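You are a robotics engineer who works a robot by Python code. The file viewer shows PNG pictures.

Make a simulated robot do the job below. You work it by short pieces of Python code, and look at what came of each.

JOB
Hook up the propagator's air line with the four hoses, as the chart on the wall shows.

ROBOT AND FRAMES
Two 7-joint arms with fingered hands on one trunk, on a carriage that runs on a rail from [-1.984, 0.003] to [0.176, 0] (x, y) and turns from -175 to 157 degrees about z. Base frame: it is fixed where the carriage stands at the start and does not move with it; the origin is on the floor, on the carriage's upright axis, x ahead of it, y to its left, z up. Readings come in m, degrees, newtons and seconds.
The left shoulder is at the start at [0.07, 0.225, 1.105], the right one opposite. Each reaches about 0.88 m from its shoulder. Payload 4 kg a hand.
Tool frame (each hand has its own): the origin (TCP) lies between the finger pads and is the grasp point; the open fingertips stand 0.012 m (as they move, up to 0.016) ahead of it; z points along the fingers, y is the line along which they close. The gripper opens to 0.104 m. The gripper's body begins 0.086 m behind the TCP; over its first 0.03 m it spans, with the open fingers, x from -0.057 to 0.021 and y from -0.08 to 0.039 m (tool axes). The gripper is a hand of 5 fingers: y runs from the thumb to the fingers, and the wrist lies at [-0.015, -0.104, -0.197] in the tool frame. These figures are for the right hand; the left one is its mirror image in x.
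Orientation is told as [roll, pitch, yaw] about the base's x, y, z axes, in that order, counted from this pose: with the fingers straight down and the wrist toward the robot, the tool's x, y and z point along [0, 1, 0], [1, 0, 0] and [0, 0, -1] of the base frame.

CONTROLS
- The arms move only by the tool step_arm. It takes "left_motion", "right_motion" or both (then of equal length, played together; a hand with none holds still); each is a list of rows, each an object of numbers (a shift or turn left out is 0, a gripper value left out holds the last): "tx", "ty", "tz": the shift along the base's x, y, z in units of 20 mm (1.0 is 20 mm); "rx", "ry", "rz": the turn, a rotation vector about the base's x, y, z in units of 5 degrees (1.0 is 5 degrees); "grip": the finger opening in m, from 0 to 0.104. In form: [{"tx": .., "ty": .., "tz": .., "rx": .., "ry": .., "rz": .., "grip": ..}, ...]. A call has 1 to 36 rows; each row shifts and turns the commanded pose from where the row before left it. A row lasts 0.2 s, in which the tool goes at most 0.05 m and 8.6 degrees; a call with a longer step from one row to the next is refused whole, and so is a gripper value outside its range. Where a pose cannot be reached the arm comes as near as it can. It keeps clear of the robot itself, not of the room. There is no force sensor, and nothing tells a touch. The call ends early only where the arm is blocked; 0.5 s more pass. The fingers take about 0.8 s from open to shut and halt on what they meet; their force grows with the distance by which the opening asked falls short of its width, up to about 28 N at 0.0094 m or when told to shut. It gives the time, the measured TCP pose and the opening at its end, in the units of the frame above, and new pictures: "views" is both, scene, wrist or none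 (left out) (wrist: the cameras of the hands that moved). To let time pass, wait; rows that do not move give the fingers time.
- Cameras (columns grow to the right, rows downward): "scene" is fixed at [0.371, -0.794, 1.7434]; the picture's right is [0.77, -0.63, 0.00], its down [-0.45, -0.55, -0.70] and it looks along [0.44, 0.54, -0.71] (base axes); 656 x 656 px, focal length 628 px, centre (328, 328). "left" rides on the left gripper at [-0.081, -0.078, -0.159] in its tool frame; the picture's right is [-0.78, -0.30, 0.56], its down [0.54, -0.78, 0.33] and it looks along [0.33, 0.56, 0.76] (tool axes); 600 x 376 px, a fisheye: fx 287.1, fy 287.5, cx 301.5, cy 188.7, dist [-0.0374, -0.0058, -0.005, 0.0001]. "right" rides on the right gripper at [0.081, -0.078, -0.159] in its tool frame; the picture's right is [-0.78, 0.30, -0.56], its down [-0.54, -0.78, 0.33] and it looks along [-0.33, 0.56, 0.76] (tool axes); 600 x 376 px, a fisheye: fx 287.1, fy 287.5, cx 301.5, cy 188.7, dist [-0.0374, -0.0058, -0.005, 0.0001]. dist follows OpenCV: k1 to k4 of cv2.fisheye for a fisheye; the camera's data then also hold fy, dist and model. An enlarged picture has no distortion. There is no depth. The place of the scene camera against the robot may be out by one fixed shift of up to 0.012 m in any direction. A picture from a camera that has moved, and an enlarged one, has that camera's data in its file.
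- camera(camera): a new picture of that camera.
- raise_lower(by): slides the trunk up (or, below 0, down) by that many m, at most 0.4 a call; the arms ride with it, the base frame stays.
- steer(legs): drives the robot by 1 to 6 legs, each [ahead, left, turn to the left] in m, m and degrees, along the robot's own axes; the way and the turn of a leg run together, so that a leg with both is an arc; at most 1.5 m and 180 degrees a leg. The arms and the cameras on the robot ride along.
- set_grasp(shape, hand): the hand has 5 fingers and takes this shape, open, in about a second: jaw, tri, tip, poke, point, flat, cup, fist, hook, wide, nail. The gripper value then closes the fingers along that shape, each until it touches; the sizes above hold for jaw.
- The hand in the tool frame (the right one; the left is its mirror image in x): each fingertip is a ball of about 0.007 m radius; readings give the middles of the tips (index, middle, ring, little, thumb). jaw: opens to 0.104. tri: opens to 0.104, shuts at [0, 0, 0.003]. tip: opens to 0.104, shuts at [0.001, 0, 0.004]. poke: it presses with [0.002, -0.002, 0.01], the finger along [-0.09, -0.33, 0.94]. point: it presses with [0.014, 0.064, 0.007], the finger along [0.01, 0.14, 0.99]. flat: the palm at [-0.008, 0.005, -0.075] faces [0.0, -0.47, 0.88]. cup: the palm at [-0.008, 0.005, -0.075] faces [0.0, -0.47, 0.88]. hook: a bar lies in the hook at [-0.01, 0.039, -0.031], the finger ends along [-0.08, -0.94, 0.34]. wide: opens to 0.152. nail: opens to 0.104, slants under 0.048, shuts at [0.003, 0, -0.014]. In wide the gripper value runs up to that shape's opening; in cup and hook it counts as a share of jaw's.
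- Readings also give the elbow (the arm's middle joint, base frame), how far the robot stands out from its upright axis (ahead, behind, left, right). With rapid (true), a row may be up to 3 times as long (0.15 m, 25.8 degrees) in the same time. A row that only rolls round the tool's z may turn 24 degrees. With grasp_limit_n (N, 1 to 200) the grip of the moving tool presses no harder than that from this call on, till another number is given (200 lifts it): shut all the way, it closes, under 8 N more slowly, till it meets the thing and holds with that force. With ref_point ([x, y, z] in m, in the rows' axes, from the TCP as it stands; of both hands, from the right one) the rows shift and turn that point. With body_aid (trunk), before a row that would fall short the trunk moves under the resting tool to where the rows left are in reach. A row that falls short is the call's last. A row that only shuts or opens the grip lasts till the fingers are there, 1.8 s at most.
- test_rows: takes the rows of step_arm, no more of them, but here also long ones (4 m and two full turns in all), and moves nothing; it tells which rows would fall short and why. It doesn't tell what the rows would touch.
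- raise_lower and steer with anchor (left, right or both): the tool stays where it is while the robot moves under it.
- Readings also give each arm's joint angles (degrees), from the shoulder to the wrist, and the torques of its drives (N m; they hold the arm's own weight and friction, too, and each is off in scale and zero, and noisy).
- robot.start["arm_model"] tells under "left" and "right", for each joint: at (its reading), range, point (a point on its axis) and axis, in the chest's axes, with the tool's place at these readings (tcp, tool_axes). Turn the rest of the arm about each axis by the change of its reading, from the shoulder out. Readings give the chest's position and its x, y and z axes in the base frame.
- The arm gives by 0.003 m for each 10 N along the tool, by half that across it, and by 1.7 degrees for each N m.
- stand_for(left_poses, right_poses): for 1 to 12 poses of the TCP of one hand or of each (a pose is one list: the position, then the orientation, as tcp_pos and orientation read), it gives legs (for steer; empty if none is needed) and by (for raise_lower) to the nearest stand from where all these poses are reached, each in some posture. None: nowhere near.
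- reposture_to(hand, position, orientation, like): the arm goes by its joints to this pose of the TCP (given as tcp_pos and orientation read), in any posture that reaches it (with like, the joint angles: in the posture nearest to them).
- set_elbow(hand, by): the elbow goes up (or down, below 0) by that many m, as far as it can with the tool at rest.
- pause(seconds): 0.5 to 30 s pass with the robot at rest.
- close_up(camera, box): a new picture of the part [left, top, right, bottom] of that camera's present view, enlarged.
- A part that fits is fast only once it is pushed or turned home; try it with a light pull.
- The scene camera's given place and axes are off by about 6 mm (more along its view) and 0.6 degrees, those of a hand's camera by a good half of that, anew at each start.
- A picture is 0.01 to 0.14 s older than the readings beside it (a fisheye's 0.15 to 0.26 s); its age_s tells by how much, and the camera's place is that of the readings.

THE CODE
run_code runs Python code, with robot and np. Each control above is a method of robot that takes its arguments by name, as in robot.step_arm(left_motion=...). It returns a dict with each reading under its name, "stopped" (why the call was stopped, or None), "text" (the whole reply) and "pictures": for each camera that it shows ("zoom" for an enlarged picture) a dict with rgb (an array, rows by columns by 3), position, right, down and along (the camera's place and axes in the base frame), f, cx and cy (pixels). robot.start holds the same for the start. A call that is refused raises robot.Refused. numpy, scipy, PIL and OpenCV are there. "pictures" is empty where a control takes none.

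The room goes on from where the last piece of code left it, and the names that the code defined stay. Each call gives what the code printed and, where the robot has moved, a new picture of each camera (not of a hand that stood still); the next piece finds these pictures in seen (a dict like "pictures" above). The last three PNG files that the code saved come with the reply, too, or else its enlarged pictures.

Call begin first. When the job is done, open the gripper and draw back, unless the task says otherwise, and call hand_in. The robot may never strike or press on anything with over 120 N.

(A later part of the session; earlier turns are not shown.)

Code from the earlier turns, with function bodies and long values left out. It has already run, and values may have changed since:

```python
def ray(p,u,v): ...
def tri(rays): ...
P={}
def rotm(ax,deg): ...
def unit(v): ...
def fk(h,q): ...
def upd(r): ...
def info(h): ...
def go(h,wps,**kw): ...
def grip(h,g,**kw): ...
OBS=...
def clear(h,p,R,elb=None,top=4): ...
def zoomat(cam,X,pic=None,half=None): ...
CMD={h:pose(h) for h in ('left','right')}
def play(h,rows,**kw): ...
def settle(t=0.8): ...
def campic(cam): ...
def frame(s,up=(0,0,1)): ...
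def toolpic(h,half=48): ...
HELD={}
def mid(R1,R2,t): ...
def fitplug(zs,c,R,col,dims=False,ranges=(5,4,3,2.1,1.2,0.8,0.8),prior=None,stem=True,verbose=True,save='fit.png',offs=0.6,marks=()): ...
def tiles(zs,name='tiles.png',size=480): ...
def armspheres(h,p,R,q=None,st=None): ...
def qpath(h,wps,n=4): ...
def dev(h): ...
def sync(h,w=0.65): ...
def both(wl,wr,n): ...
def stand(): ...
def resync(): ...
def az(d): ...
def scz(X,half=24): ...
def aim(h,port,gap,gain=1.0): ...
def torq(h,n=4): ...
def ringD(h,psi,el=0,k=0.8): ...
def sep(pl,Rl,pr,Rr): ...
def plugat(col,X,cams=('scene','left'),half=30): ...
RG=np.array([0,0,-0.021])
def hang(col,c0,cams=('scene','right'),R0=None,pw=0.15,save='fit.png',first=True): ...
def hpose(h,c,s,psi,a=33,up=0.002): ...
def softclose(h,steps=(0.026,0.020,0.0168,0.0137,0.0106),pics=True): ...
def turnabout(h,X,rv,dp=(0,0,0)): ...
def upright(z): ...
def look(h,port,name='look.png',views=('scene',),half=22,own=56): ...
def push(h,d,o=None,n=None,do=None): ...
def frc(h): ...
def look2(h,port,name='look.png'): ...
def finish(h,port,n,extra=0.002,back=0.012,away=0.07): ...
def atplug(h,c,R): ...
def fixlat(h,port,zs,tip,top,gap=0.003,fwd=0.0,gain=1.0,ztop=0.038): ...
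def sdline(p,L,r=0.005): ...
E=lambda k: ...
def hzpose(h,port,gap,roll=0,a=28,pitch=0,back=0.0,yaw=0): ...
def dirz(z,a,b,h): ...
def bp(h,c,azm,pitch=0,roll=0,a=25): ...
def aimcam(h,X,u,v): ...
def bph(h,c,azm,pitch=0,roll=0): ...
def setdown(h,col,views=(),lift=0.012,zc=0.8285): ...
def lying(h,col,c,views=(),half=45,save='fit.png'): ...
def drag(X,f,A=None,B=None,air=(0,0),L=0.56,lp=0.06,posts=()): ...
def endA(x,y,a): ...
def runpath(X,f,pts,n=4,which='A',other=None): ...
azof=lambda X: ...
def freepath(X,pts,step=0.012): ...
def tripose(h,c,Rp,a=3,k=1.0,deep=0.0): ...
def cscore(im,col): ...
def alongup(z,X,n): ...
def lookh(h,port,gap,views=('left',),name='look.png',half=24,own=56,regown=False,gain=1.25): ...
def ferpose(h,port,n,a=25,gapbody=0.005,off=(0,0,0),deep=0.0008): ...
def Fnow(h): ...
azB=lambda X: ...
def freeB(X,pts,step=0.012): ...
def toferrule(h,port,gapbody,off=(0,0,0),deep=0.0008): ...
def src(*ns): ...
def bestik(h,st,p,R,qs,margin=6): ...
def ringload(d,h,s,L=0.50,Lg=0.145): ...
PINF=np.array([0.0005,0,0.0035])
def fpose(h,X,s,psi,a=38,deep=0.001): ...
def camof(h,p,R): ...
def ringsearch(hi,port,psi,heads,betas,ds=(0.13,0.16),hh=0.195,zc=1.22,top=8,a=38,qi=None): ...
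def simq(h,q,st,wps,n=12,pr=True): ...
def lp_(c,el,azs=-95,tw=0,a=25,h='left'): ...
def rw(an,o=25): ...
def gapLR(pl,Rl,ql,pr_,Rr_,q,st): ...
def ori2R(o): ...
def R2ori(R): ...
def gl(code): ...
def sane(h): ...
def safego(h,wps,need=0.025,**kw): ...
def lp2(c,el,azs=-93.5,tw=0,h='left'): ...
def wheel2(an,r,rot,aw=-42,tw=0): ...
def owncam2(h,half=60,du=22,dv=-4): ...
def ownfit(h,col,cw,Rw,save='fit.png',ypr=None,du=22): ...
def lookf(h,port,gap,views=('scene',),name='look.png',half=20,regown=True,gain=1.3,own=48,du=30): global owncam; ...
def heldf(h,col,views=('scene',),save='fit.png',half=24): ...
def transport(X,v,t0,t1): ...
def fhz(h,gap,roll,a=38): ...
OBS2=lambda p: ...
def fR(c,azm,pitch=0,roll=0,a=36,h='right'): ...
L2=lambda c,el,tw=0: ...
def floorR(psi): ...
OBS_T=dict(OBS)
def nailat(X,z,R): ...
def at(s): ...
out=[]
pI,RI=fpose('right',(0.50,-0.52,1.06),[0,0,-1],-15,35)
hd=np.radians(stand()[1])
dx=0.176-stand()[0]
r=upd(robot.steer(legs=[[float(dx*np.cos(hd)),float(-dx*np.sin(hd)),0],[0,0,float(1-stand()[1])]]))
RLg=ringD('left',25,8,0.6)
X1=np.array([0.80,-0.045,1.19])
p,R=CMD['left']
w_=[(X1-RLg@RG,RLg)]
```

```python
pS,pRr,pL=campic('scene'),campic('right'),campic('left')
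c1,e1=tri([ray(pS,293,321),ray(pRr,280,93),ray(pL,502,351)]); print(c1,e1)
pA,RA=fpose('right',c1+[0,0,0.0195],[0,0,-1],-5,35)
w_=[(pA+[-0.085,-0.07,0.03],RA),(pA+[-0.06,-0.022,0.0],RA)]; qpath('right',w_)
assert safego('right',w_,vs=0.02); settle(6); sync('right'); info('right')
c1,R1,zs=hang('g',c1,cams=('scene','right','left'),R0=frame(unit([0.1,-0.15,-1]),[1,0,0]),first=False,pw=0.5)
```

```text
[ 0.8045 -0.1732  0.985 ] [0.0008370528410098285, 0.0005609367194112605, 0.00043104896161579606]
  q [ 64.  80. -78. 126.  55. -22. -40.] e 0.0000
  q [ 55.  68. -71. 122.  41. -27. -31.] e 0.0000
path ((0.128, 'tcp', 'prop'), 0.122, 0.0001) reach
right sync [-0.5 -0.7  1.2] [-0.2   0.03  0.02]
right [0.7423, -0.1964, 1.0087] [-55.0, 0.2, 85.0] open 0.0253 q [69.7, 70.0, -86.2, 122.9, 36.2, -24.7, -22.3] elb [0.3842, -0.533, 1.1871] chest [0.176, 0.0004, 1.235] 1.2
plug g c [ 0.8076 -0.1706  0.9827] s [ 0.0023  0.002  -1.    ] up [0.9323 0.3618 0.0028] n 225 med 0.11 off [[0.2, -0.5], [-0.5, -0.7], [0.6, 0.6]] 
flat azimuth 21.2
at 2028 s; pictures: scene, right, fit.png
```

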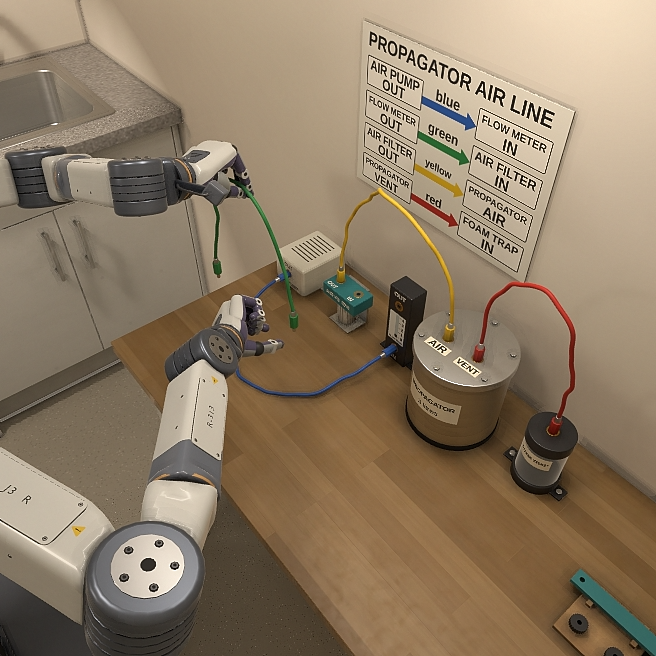

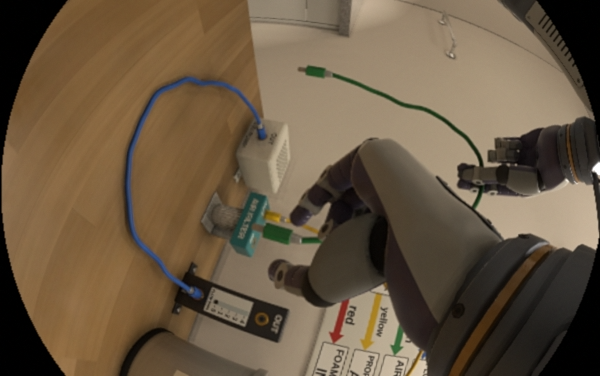

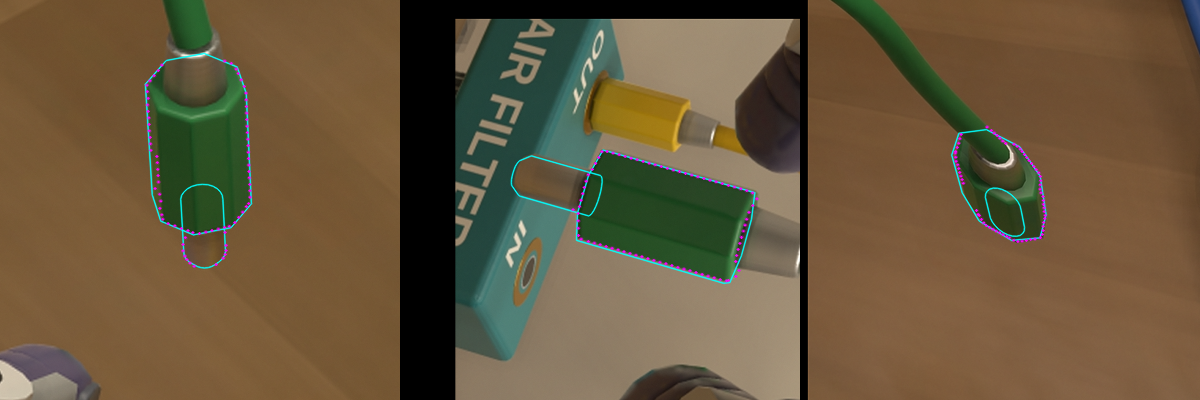

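```python
s1=R1[:,0].copy(); pg,Rg=fpose('right',c1-s1*0.0192,s1,-5,35,deep=0.001); print(sep(*CMD['left'],pg,Rg))
nn=unit(Rg[:,2]-s1*(Rg[:,2]@s1)); grip('right',0.024)
assert safego('right',[(pg-nn*0.03,Rg),(pg-nn*0.012,Rg)],vs=0.008,vr=2); settle(0.8); sync('right')
go('right',[(pg,Rg)],vs=0.003); settle(3.0); sync('right',1.0); p,R=CMD['right']
zs=[owncam2('right'),zoomat('scene',c1,half=22)]
c1,R1,_=fitplug(zs,c1,R1,'g',offs=[0.3,0.3],save='fit.png'); s1=R1[:,0].copy()
def offs_(h,c,s):
    p,R=CMD[h]; nn=unit(R[:,2]-s*(R[:,2]@s)); d=(p+R@(PINF*[1 if h=='right' else -1,1,1]))-c
    print('deep %.1f  behind centre %.1f  y %.1f'%(d@nn*1000,-d@s*1000,d@R[:,1]*1000)); return nn,d
nn,d_=offs_('right',c1,s1); tiles([toolpic('right')],size=450)
```

```text
(0.097, np.float64(0.0001), array([  82.,   -1.,  -73.,   88.,    8., -111.,   88.]), array([ 69.,  59., -83., 111.,  44., -25., -30.]))
path ((0.169, 'tcp', 'table'), 0.098, 0.0) reach
right sync [ 0.1  0.3 -0.9] [ 0.07 -0.06 -0.  ]
right sync [ 0.  -0.6  0.4] [ 0.05 -0.15 -0.01]
plug g c [ 0.8068 -0.171   0.983 ] s [-0.01   -0.004  -0.9999] up [ 0.9429  0.3329 -0.0108] n 98 med 0.03 off [[-0.2, 0.2], [-0.2, -0.2]] 
deep 1.5  behind centre 19.3  y -0.1
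at 2037 s; pictures: scene, right, fit.png, tiles.png
```

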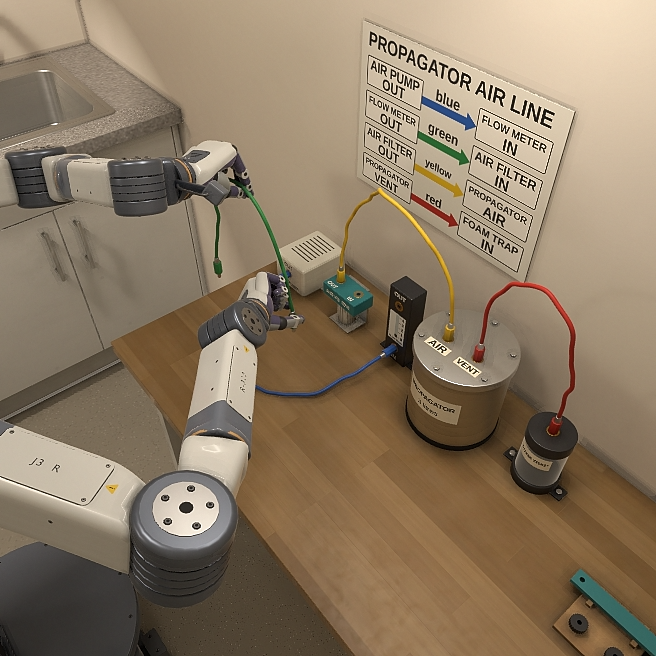

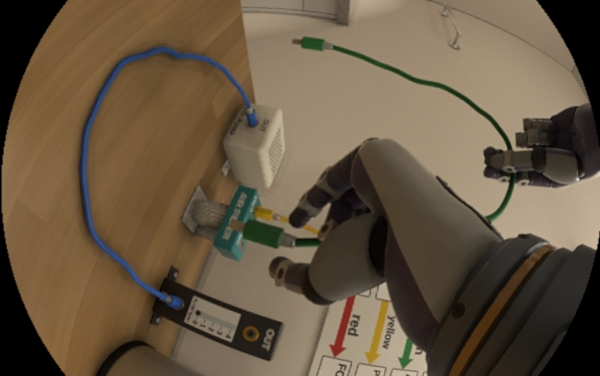

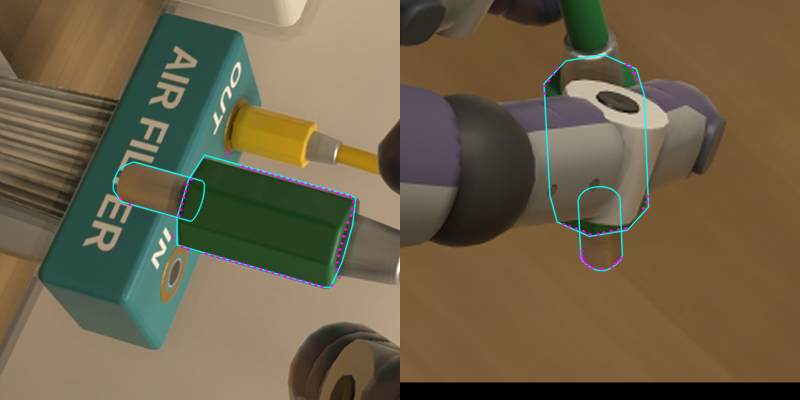

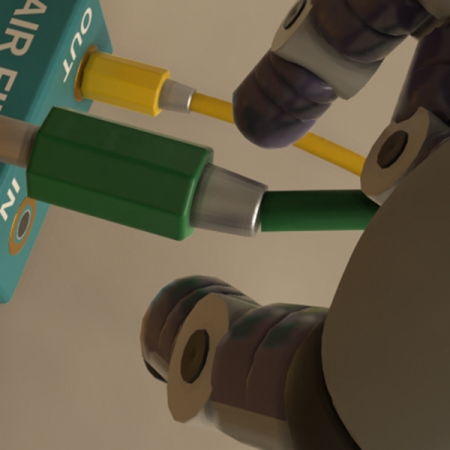

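```python
p,R=CMD['right']; HELD['right']=(R.T@(c1-p),R.T@R1)
zs=softclose('right',(0.019,0.0155,0.012,0.0088,0.0055,0.0024)); tiles(zs[2:],size=450)
c_,R_=heldf('right','g'); offs_('right',c_,R_[:,0])
```

```text
0.019 0.0201 [0.0003, 0.0176, 0.0044] [-0.0004, -0.018, 0.0029]
0.0155 0.0168 [-0.0001, 0.0146, 0.0037] [-0.0004, -0.016, 0.0025]
0.012 0.0135 [0.0008, 0.0122, 0.0027] [-0.0001, -0.0126, 0.002]
0.0088 0.0072 [0.0005, 0.0109, 0.0041] [0.0001, -0.0113, 0.0032]
0.0055 0.0054 [0.0011, 0.0099, 0.0038] [0.0, -0.0098, 0.0041]
0.0024 0.0025 [0.0016, 0.01, 0.0055] [0.0, -0.0098, 0.0041]
ferrule [ 2.2 -0.1  5.5] tilt 34.3 side -4.6 s [-0.014 -0.076 -0.997]
deep -0.8  behind centre 21.0  y 1.6
at 2049 s; pictures: scene, right, tiles.png, fit.png
```

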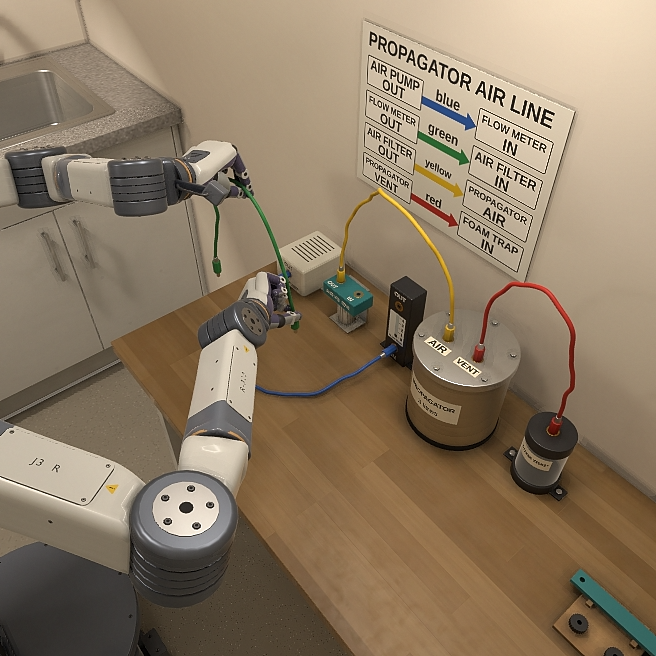

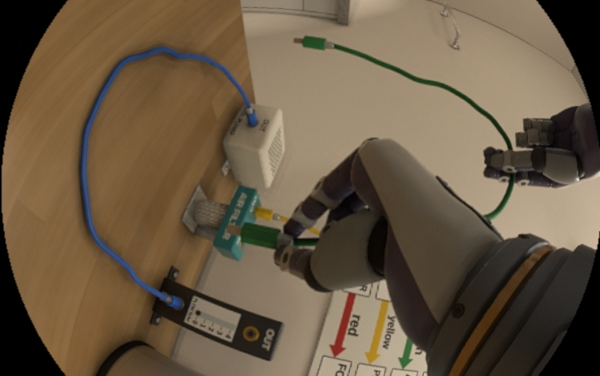

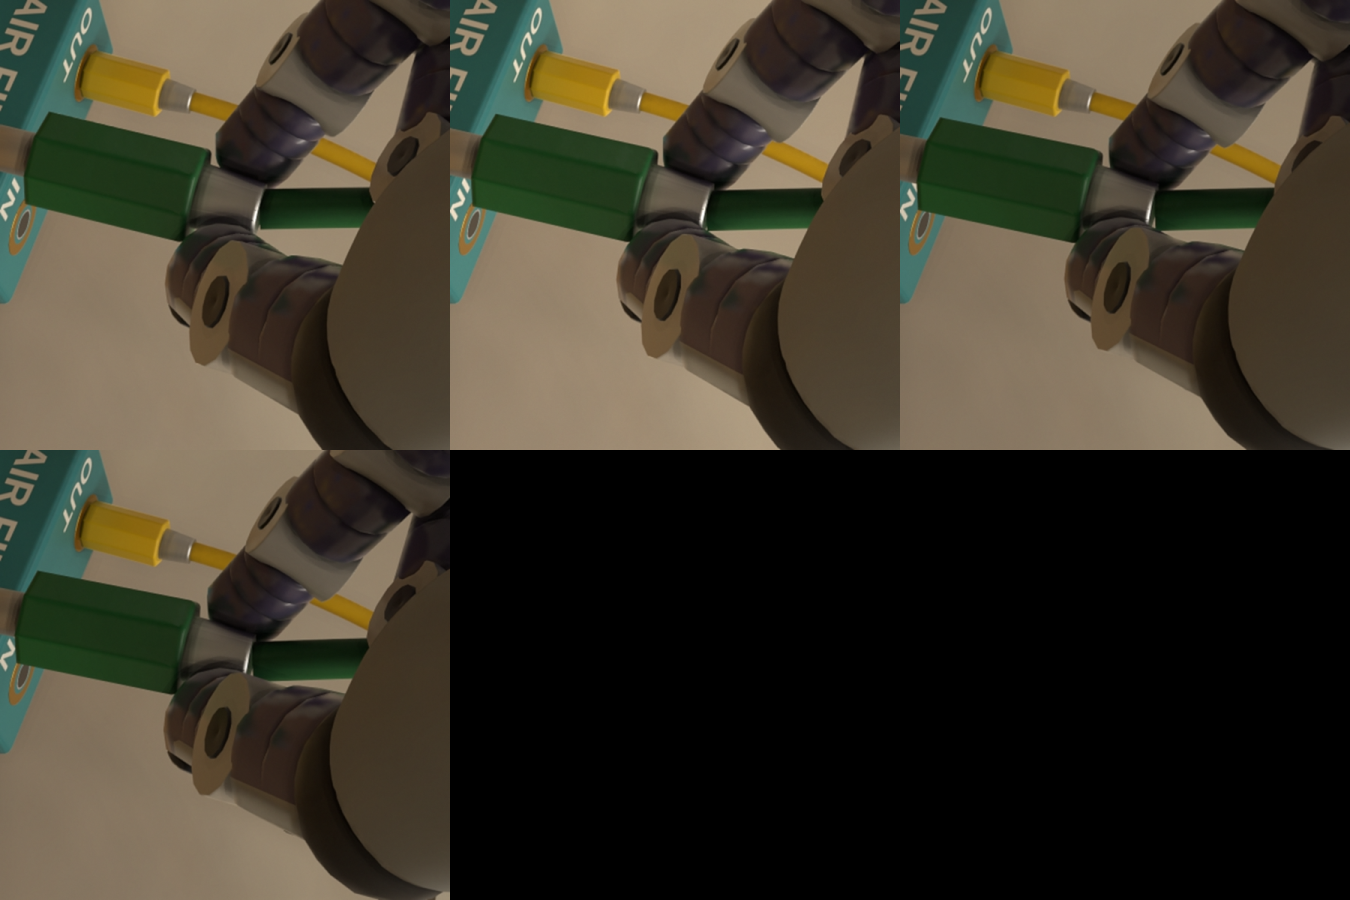

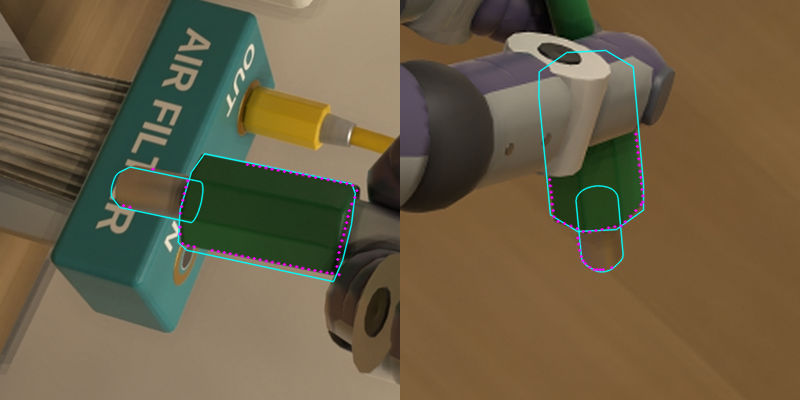

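```python
p,R=CMD['right']; pH,RH=aim('right','filtIN',0.015,gain=0.9)
RLh=ringD('left',30,8,0.6); X3=P['filtIN']+az(124)*0.12+[0,0,0.015+0.0487+0.182]
pm=np.array([0.90,-0.14,p[2]]); Xm=pm+az(120)*0.122+[0,0,0.185]
print(R2ori(RH),sep(X3-RLh@RG,RLh,pH,RH),clear('right',pH,RH),clear('left',X3-RLh@RG,RLh)[:2])
ok=both([(Xm-RLh@RG,RLh),(X3-RLh@RG,RLh)],[(pm,mid(R,RH,0.6)),(pH,RH)],[14,14]); print(ok); settle(2); sync('right'); info('right'); info('left')
zs=lookf('right','filtIN',0.015,own=56,du=40,half=18)
```

```text
[-55.6561  -4.1523  85.0037] (0.076, np.float64(0.0001), array([ 83.,  -9., -72.,  54.,   5., -90.,  87.]), array([  93.,   26., -126.,   60.,   45.,   10.,   -3.])) [(0.007, 'pip4', 'yellow'), (0.018, 'pip1', 'yellow'), (0.027, 'kn4', 'yellow'), (0.047, 'thb2', 'flow')] [(0.11, 'thb2', 'yellow'), (0.12, 'pip1', 'yellow')]
True
right sync [-0.  -0.1  0.5] [0.04 0.3  0.09]
right [0.9879, -0.1331, 0.9777] [-55.4, -4.2, 85.1] open 0.0024 q [93.4, 23.3, -133.3, 58.2, 61.9, 14.0, -13.8] elb [0.5705, -0.3374, 1.2563] chest [0.1755, -0.0003, 1.2519] 1.2
left [0.9355, -0.0292, 1.1398] [-9.2, -30.9, 34.5] open 0.0001 q [87.6, -7.6, -85.6, 53.7, 17.0, -87.9, 94.9] elb [0.578, 0.168, 1.2407] chest [0.1755, -0.0003, 1.2519] 1.2
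 reg [ 1.38 -0.33  0.18]
 reg [0.06 0.13 0.18]
at 2058 s; pictures: scene, right, left, look.png
```

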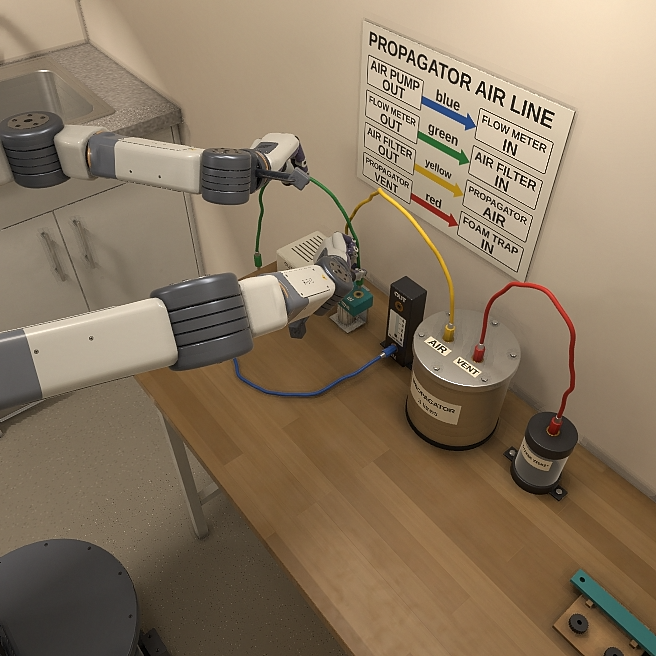

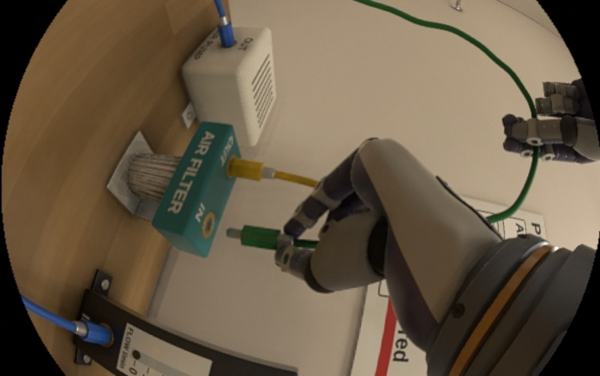

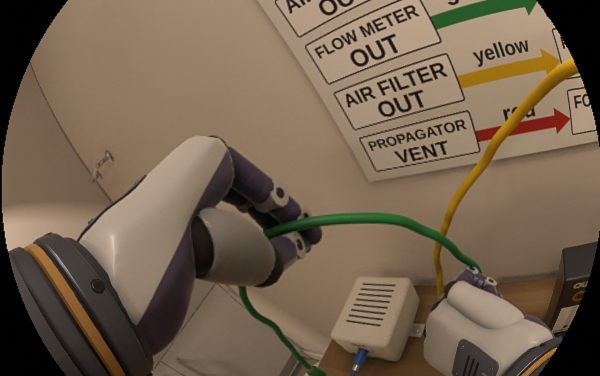

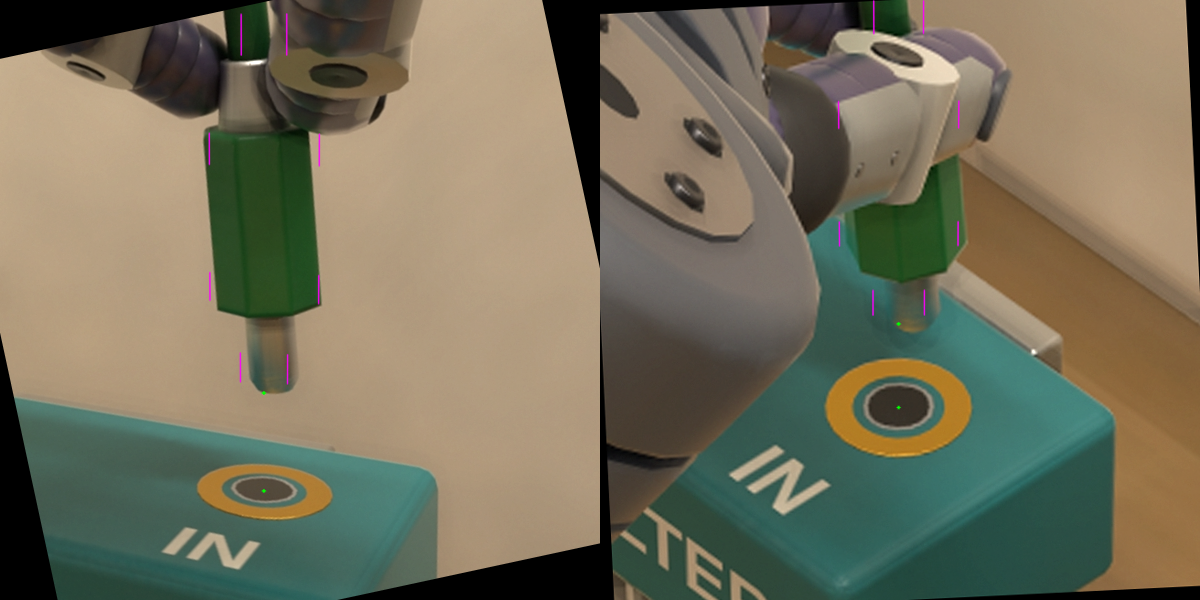

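```python
pN,RN=fixlat('right','filtIN',zs,(10,16),(-7.5,-5),gap=0.015,fwd=0.011,gain=1.15)
ok=both([(CMD['left'][0]+[0,0,-0.011],None)],[(pN,RN)],[8]); settle(1.2); dev('right')
zs=lookf('right','filtIN',0.004,own=48,du=34,half=16)
```

```text
px/mm [6.9 7.5] tip [ 2.2 -0.8  0. ] top [0.2 1.2 0. ] lean 4.2
right dev [-1.2  0.5 -1.1] [-0.14  0.   -0.09]
 reg [ 1.61 -1.    0.17]
 reg [0.06 0.13 0.11]
at 2063 s; pictures: scene, right, left, look.png
```

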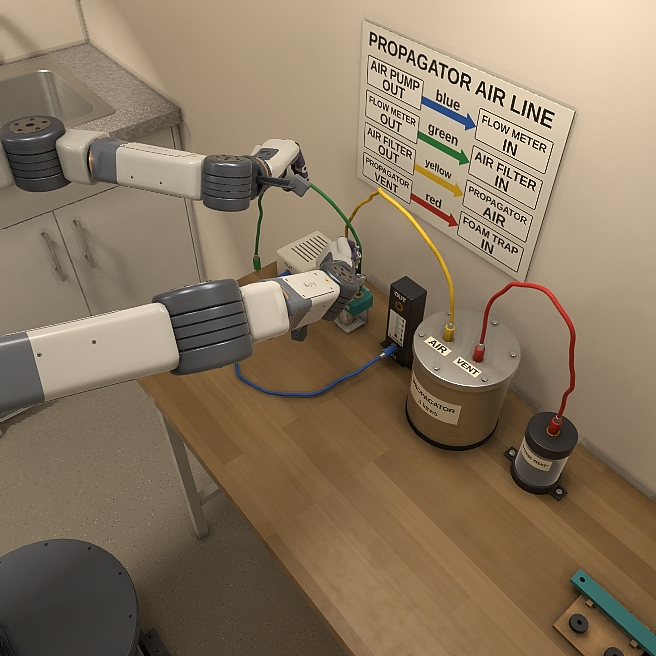

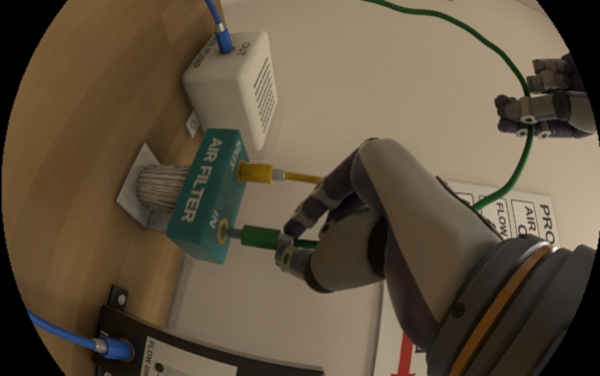

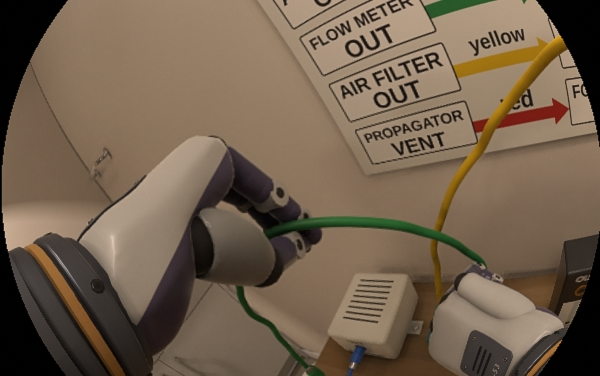

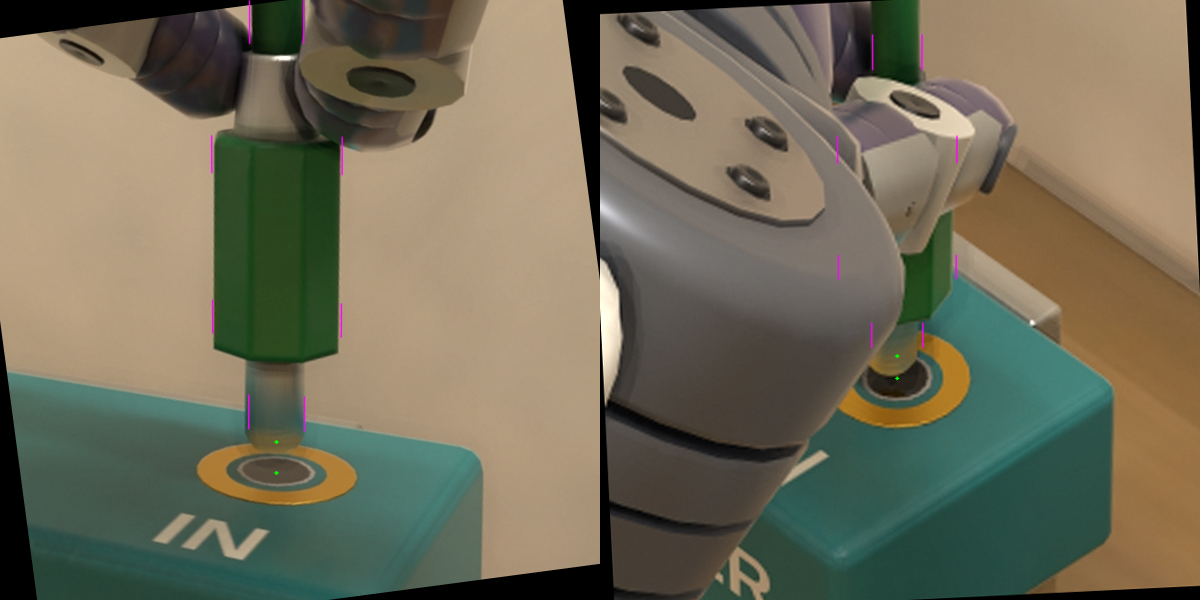

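```python
pN,RN=fixlat('right','filtIN',zs,(-2,-5),(0,-2.5),gap=0.003,fwd=0.0,gain=0.7)
go('right',[(pN,RN)],n=2); settle(0.6); T0=torq('right',2)
push('right',[0,0,-0.006],'left',n=4); settle(0.6); Fnow('right'); zs=lookf('right','filtIN',-0.002,own=48,du=30,half=16,name='look0.png')
push('right',[0,0,-0.006],'left',n=4,do=[0,0,-0.003]); settle(0.6); dev('right'); Fnow('right')
zs=lookf('right','filtIN',-0.006,own=48,du=24,half=16)
```

```text
px/mm [8.2 7.5] tip [-1.  -0.1  0. ] top [-0.7 -0.2  0. ] lean 0.5
F [-0.2 -0.1  0.3]
 reg [ 1.81 -0.35  0.17]
 reg [0.06 0.19 0.09]
right dev [0.9 1.4 1.9] [-0.03 -0.11 -0.11]
F [-1.4 -0.6 -2. ]
 reg [1.52 2.19 0.17]
 reg [0.   0.19 0.08]
at 2070 s; pictures: scene, right, left, look0.png, look.png
```

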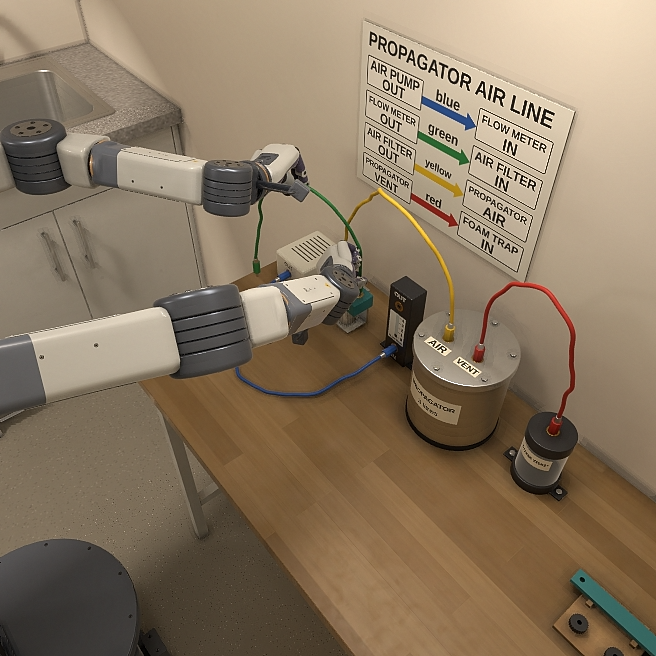

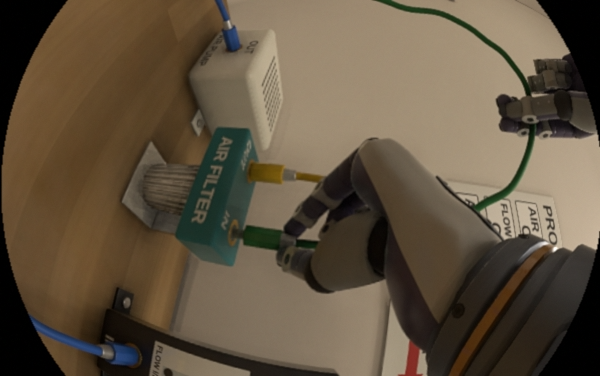

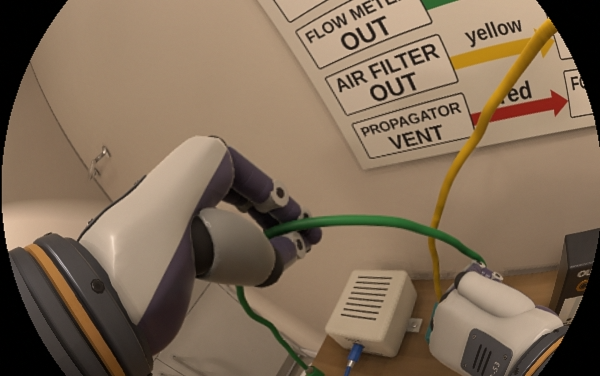

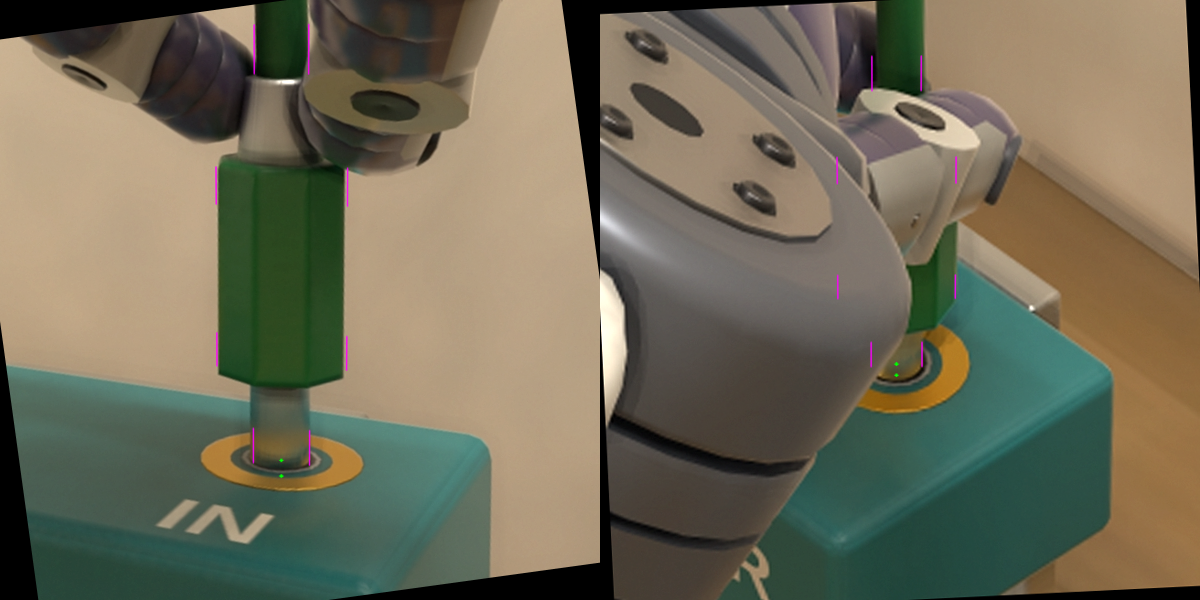

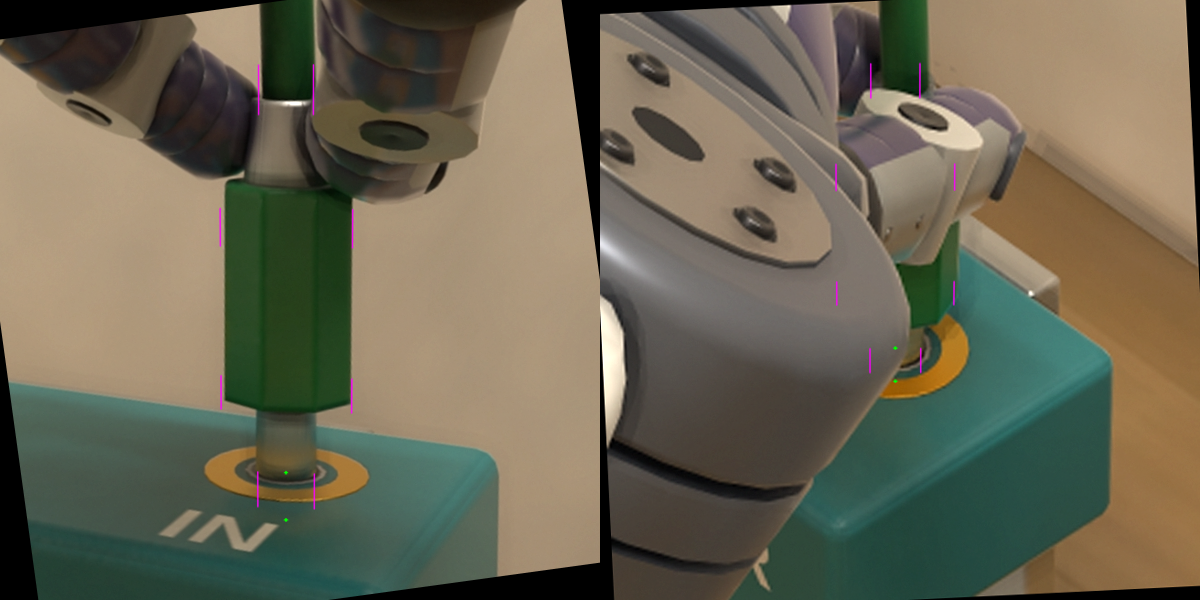

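```python
push('right',[-0.0017,-0.0003,-0.001],n=2); push('right',[0,-0.0005,-0.009],'left',n=6,do=[0,0,-0.004]); settle(0.6); dev('right'); Fnow('right')
zs=lookf('right','filtIN',-0.010,own=48,du=20,half=16)
```

```text
right dev [-0.1  0.1  4.7] [ 0.07 -0.44 -0.12]
F [-1.9 -0.6 -6.4]
 reg [-2.63  2.98  0.02]
 reg [0.06 0.25 0.06]
at 2075 s; pictures: scene, right, left, look.png
```

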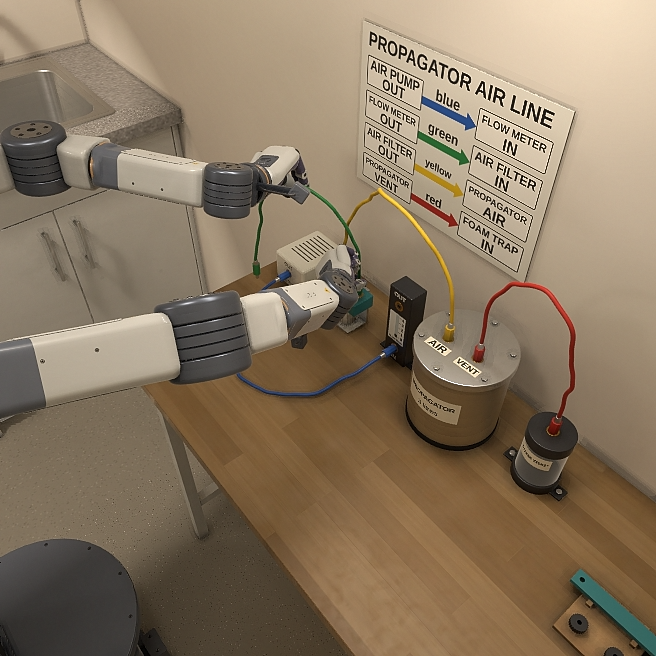

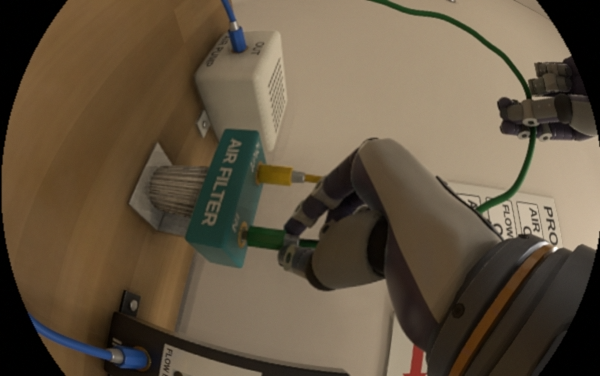

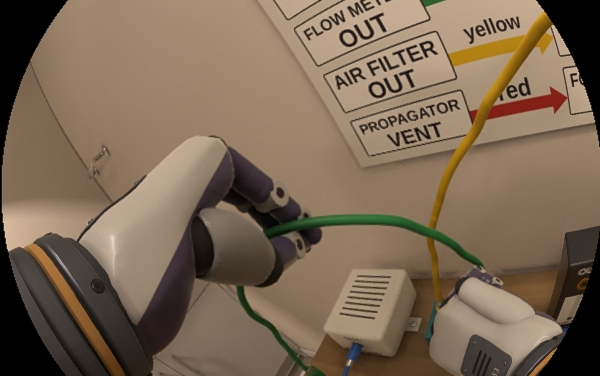

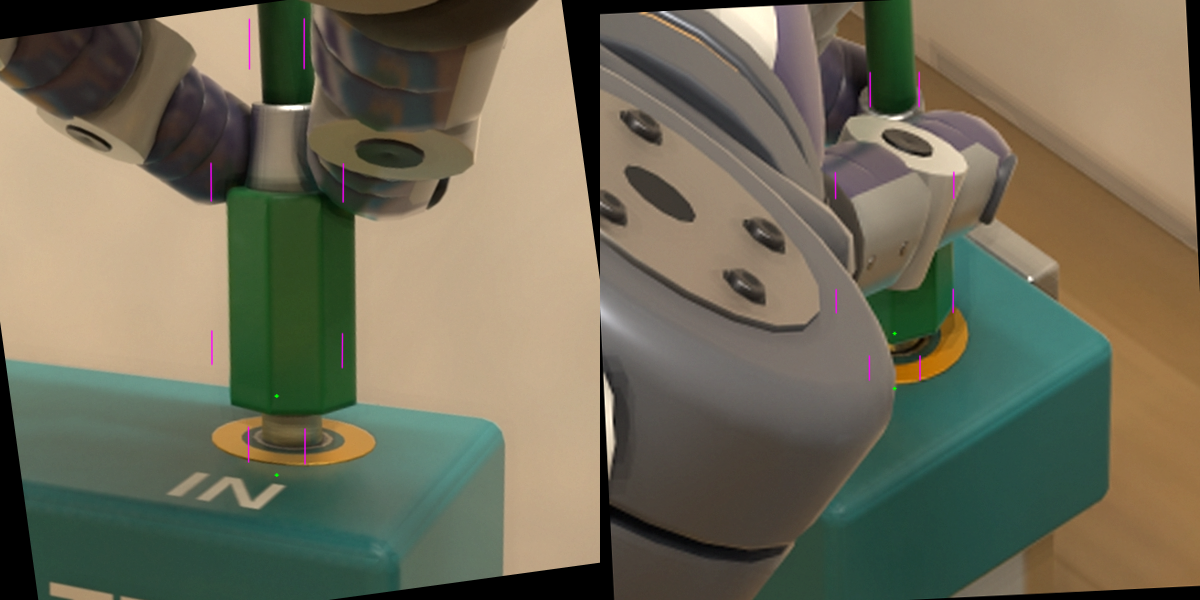

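```python
push('right',[0.0003,-0.0009,-0.007],'left',n=5,do=[0,0,-0.002]); settle(0.6); dev('right'); Fnow('right')
zs=lookf('right','filtIN',-0.013,own=48,du=18,half=16)
```

```text
right dev [-0.9  1.9  7. ] [ 0.22 -0.41 -0.1 ]
F [-2.2 -1.3 -7.9]
 reg [-2.58 -1.6   0.02]
 reg [-0.06  0.    0.06]
at 2078 s; pictures: scene, right, look.png
```

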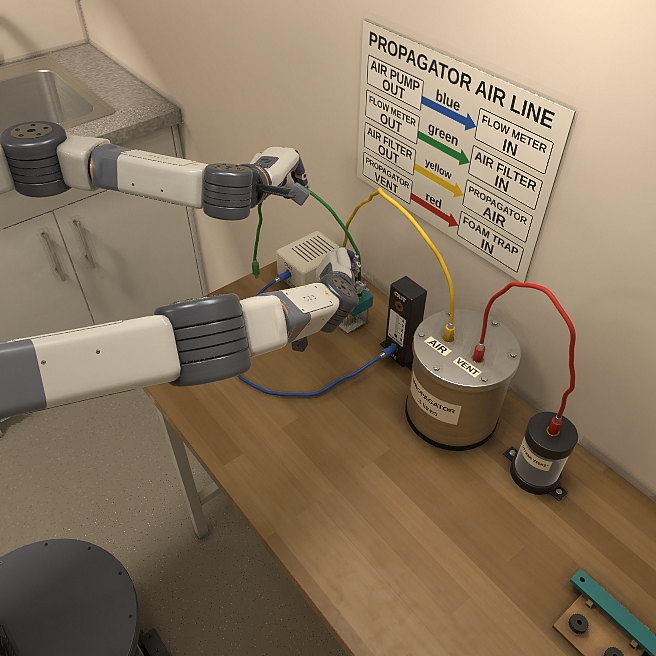

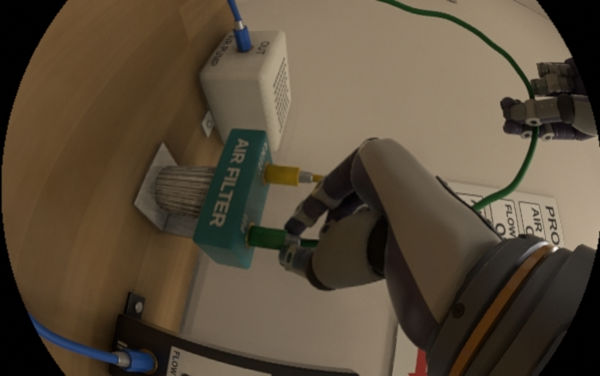

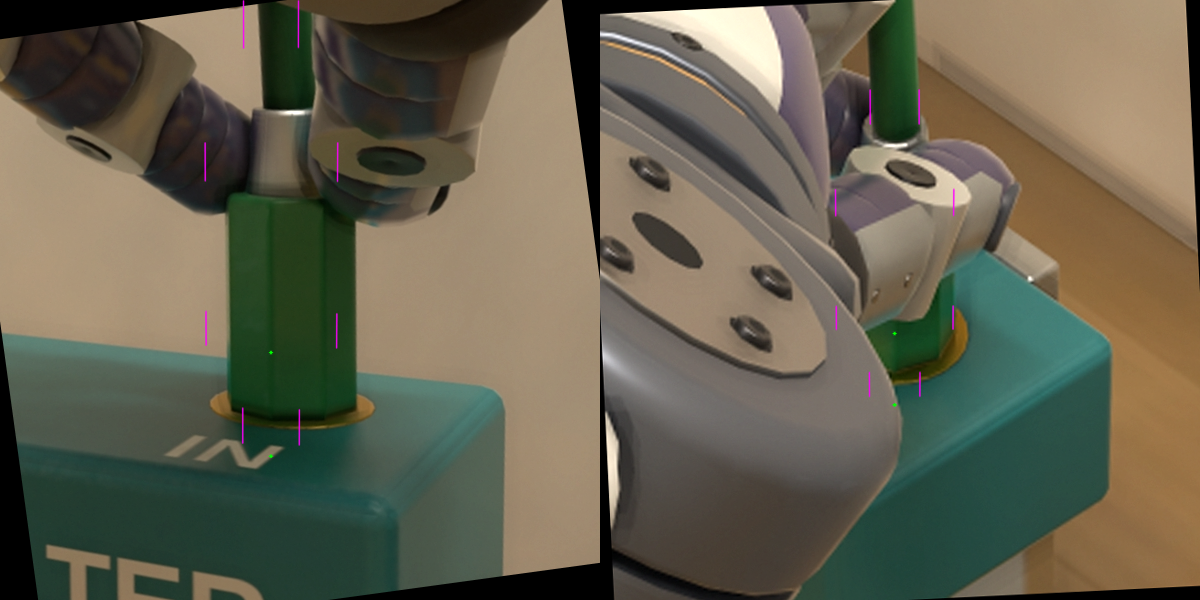

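```python
push('right',[0,0,-0.001],n=2); settle(0.5)
push('right',[0,0.0015,0.010],n=5); push('right',[0,0,0.006],n=3); settle(0.6); dev('right'); Fnow('right'); z1=upright(owncam2('right',48,du=18))
push('right',[0,0,-0.004],n=2); play('right',[{'grip':0.008},{},{'grip':0.014},{},{'grip':0.02},{},{}]); settle(0.8); z2=upright(owncam2('right',48,du=18))
p,R=CMD['right']
assert safego('right',[(p-az(-5)*0.035+[0,0,0.002],R),(p+[-0.10,-0.02,0.01],R),(p+[-0.22,-0.12,0.06],R)],vs=0.012,need=0.0); settle(0.8); sync('right')
tiles([z1,z2,scz(P['filtIN']+[0,0.02,0.02],34)],size=500)
```

```text
right dev [-0.8  0.9  0.2] [ 0.03  0.07 -0.14]
F [-0.4  0.3  2.1]
path ((0.016, 'pip4', 'yellow'), 0.075, 0.0001) reach
right sync [-1.4  1.4 -0.5] [-0.06  0.07 -0.17]
at 2095 s; pictures: scene, right, tiles.png
```

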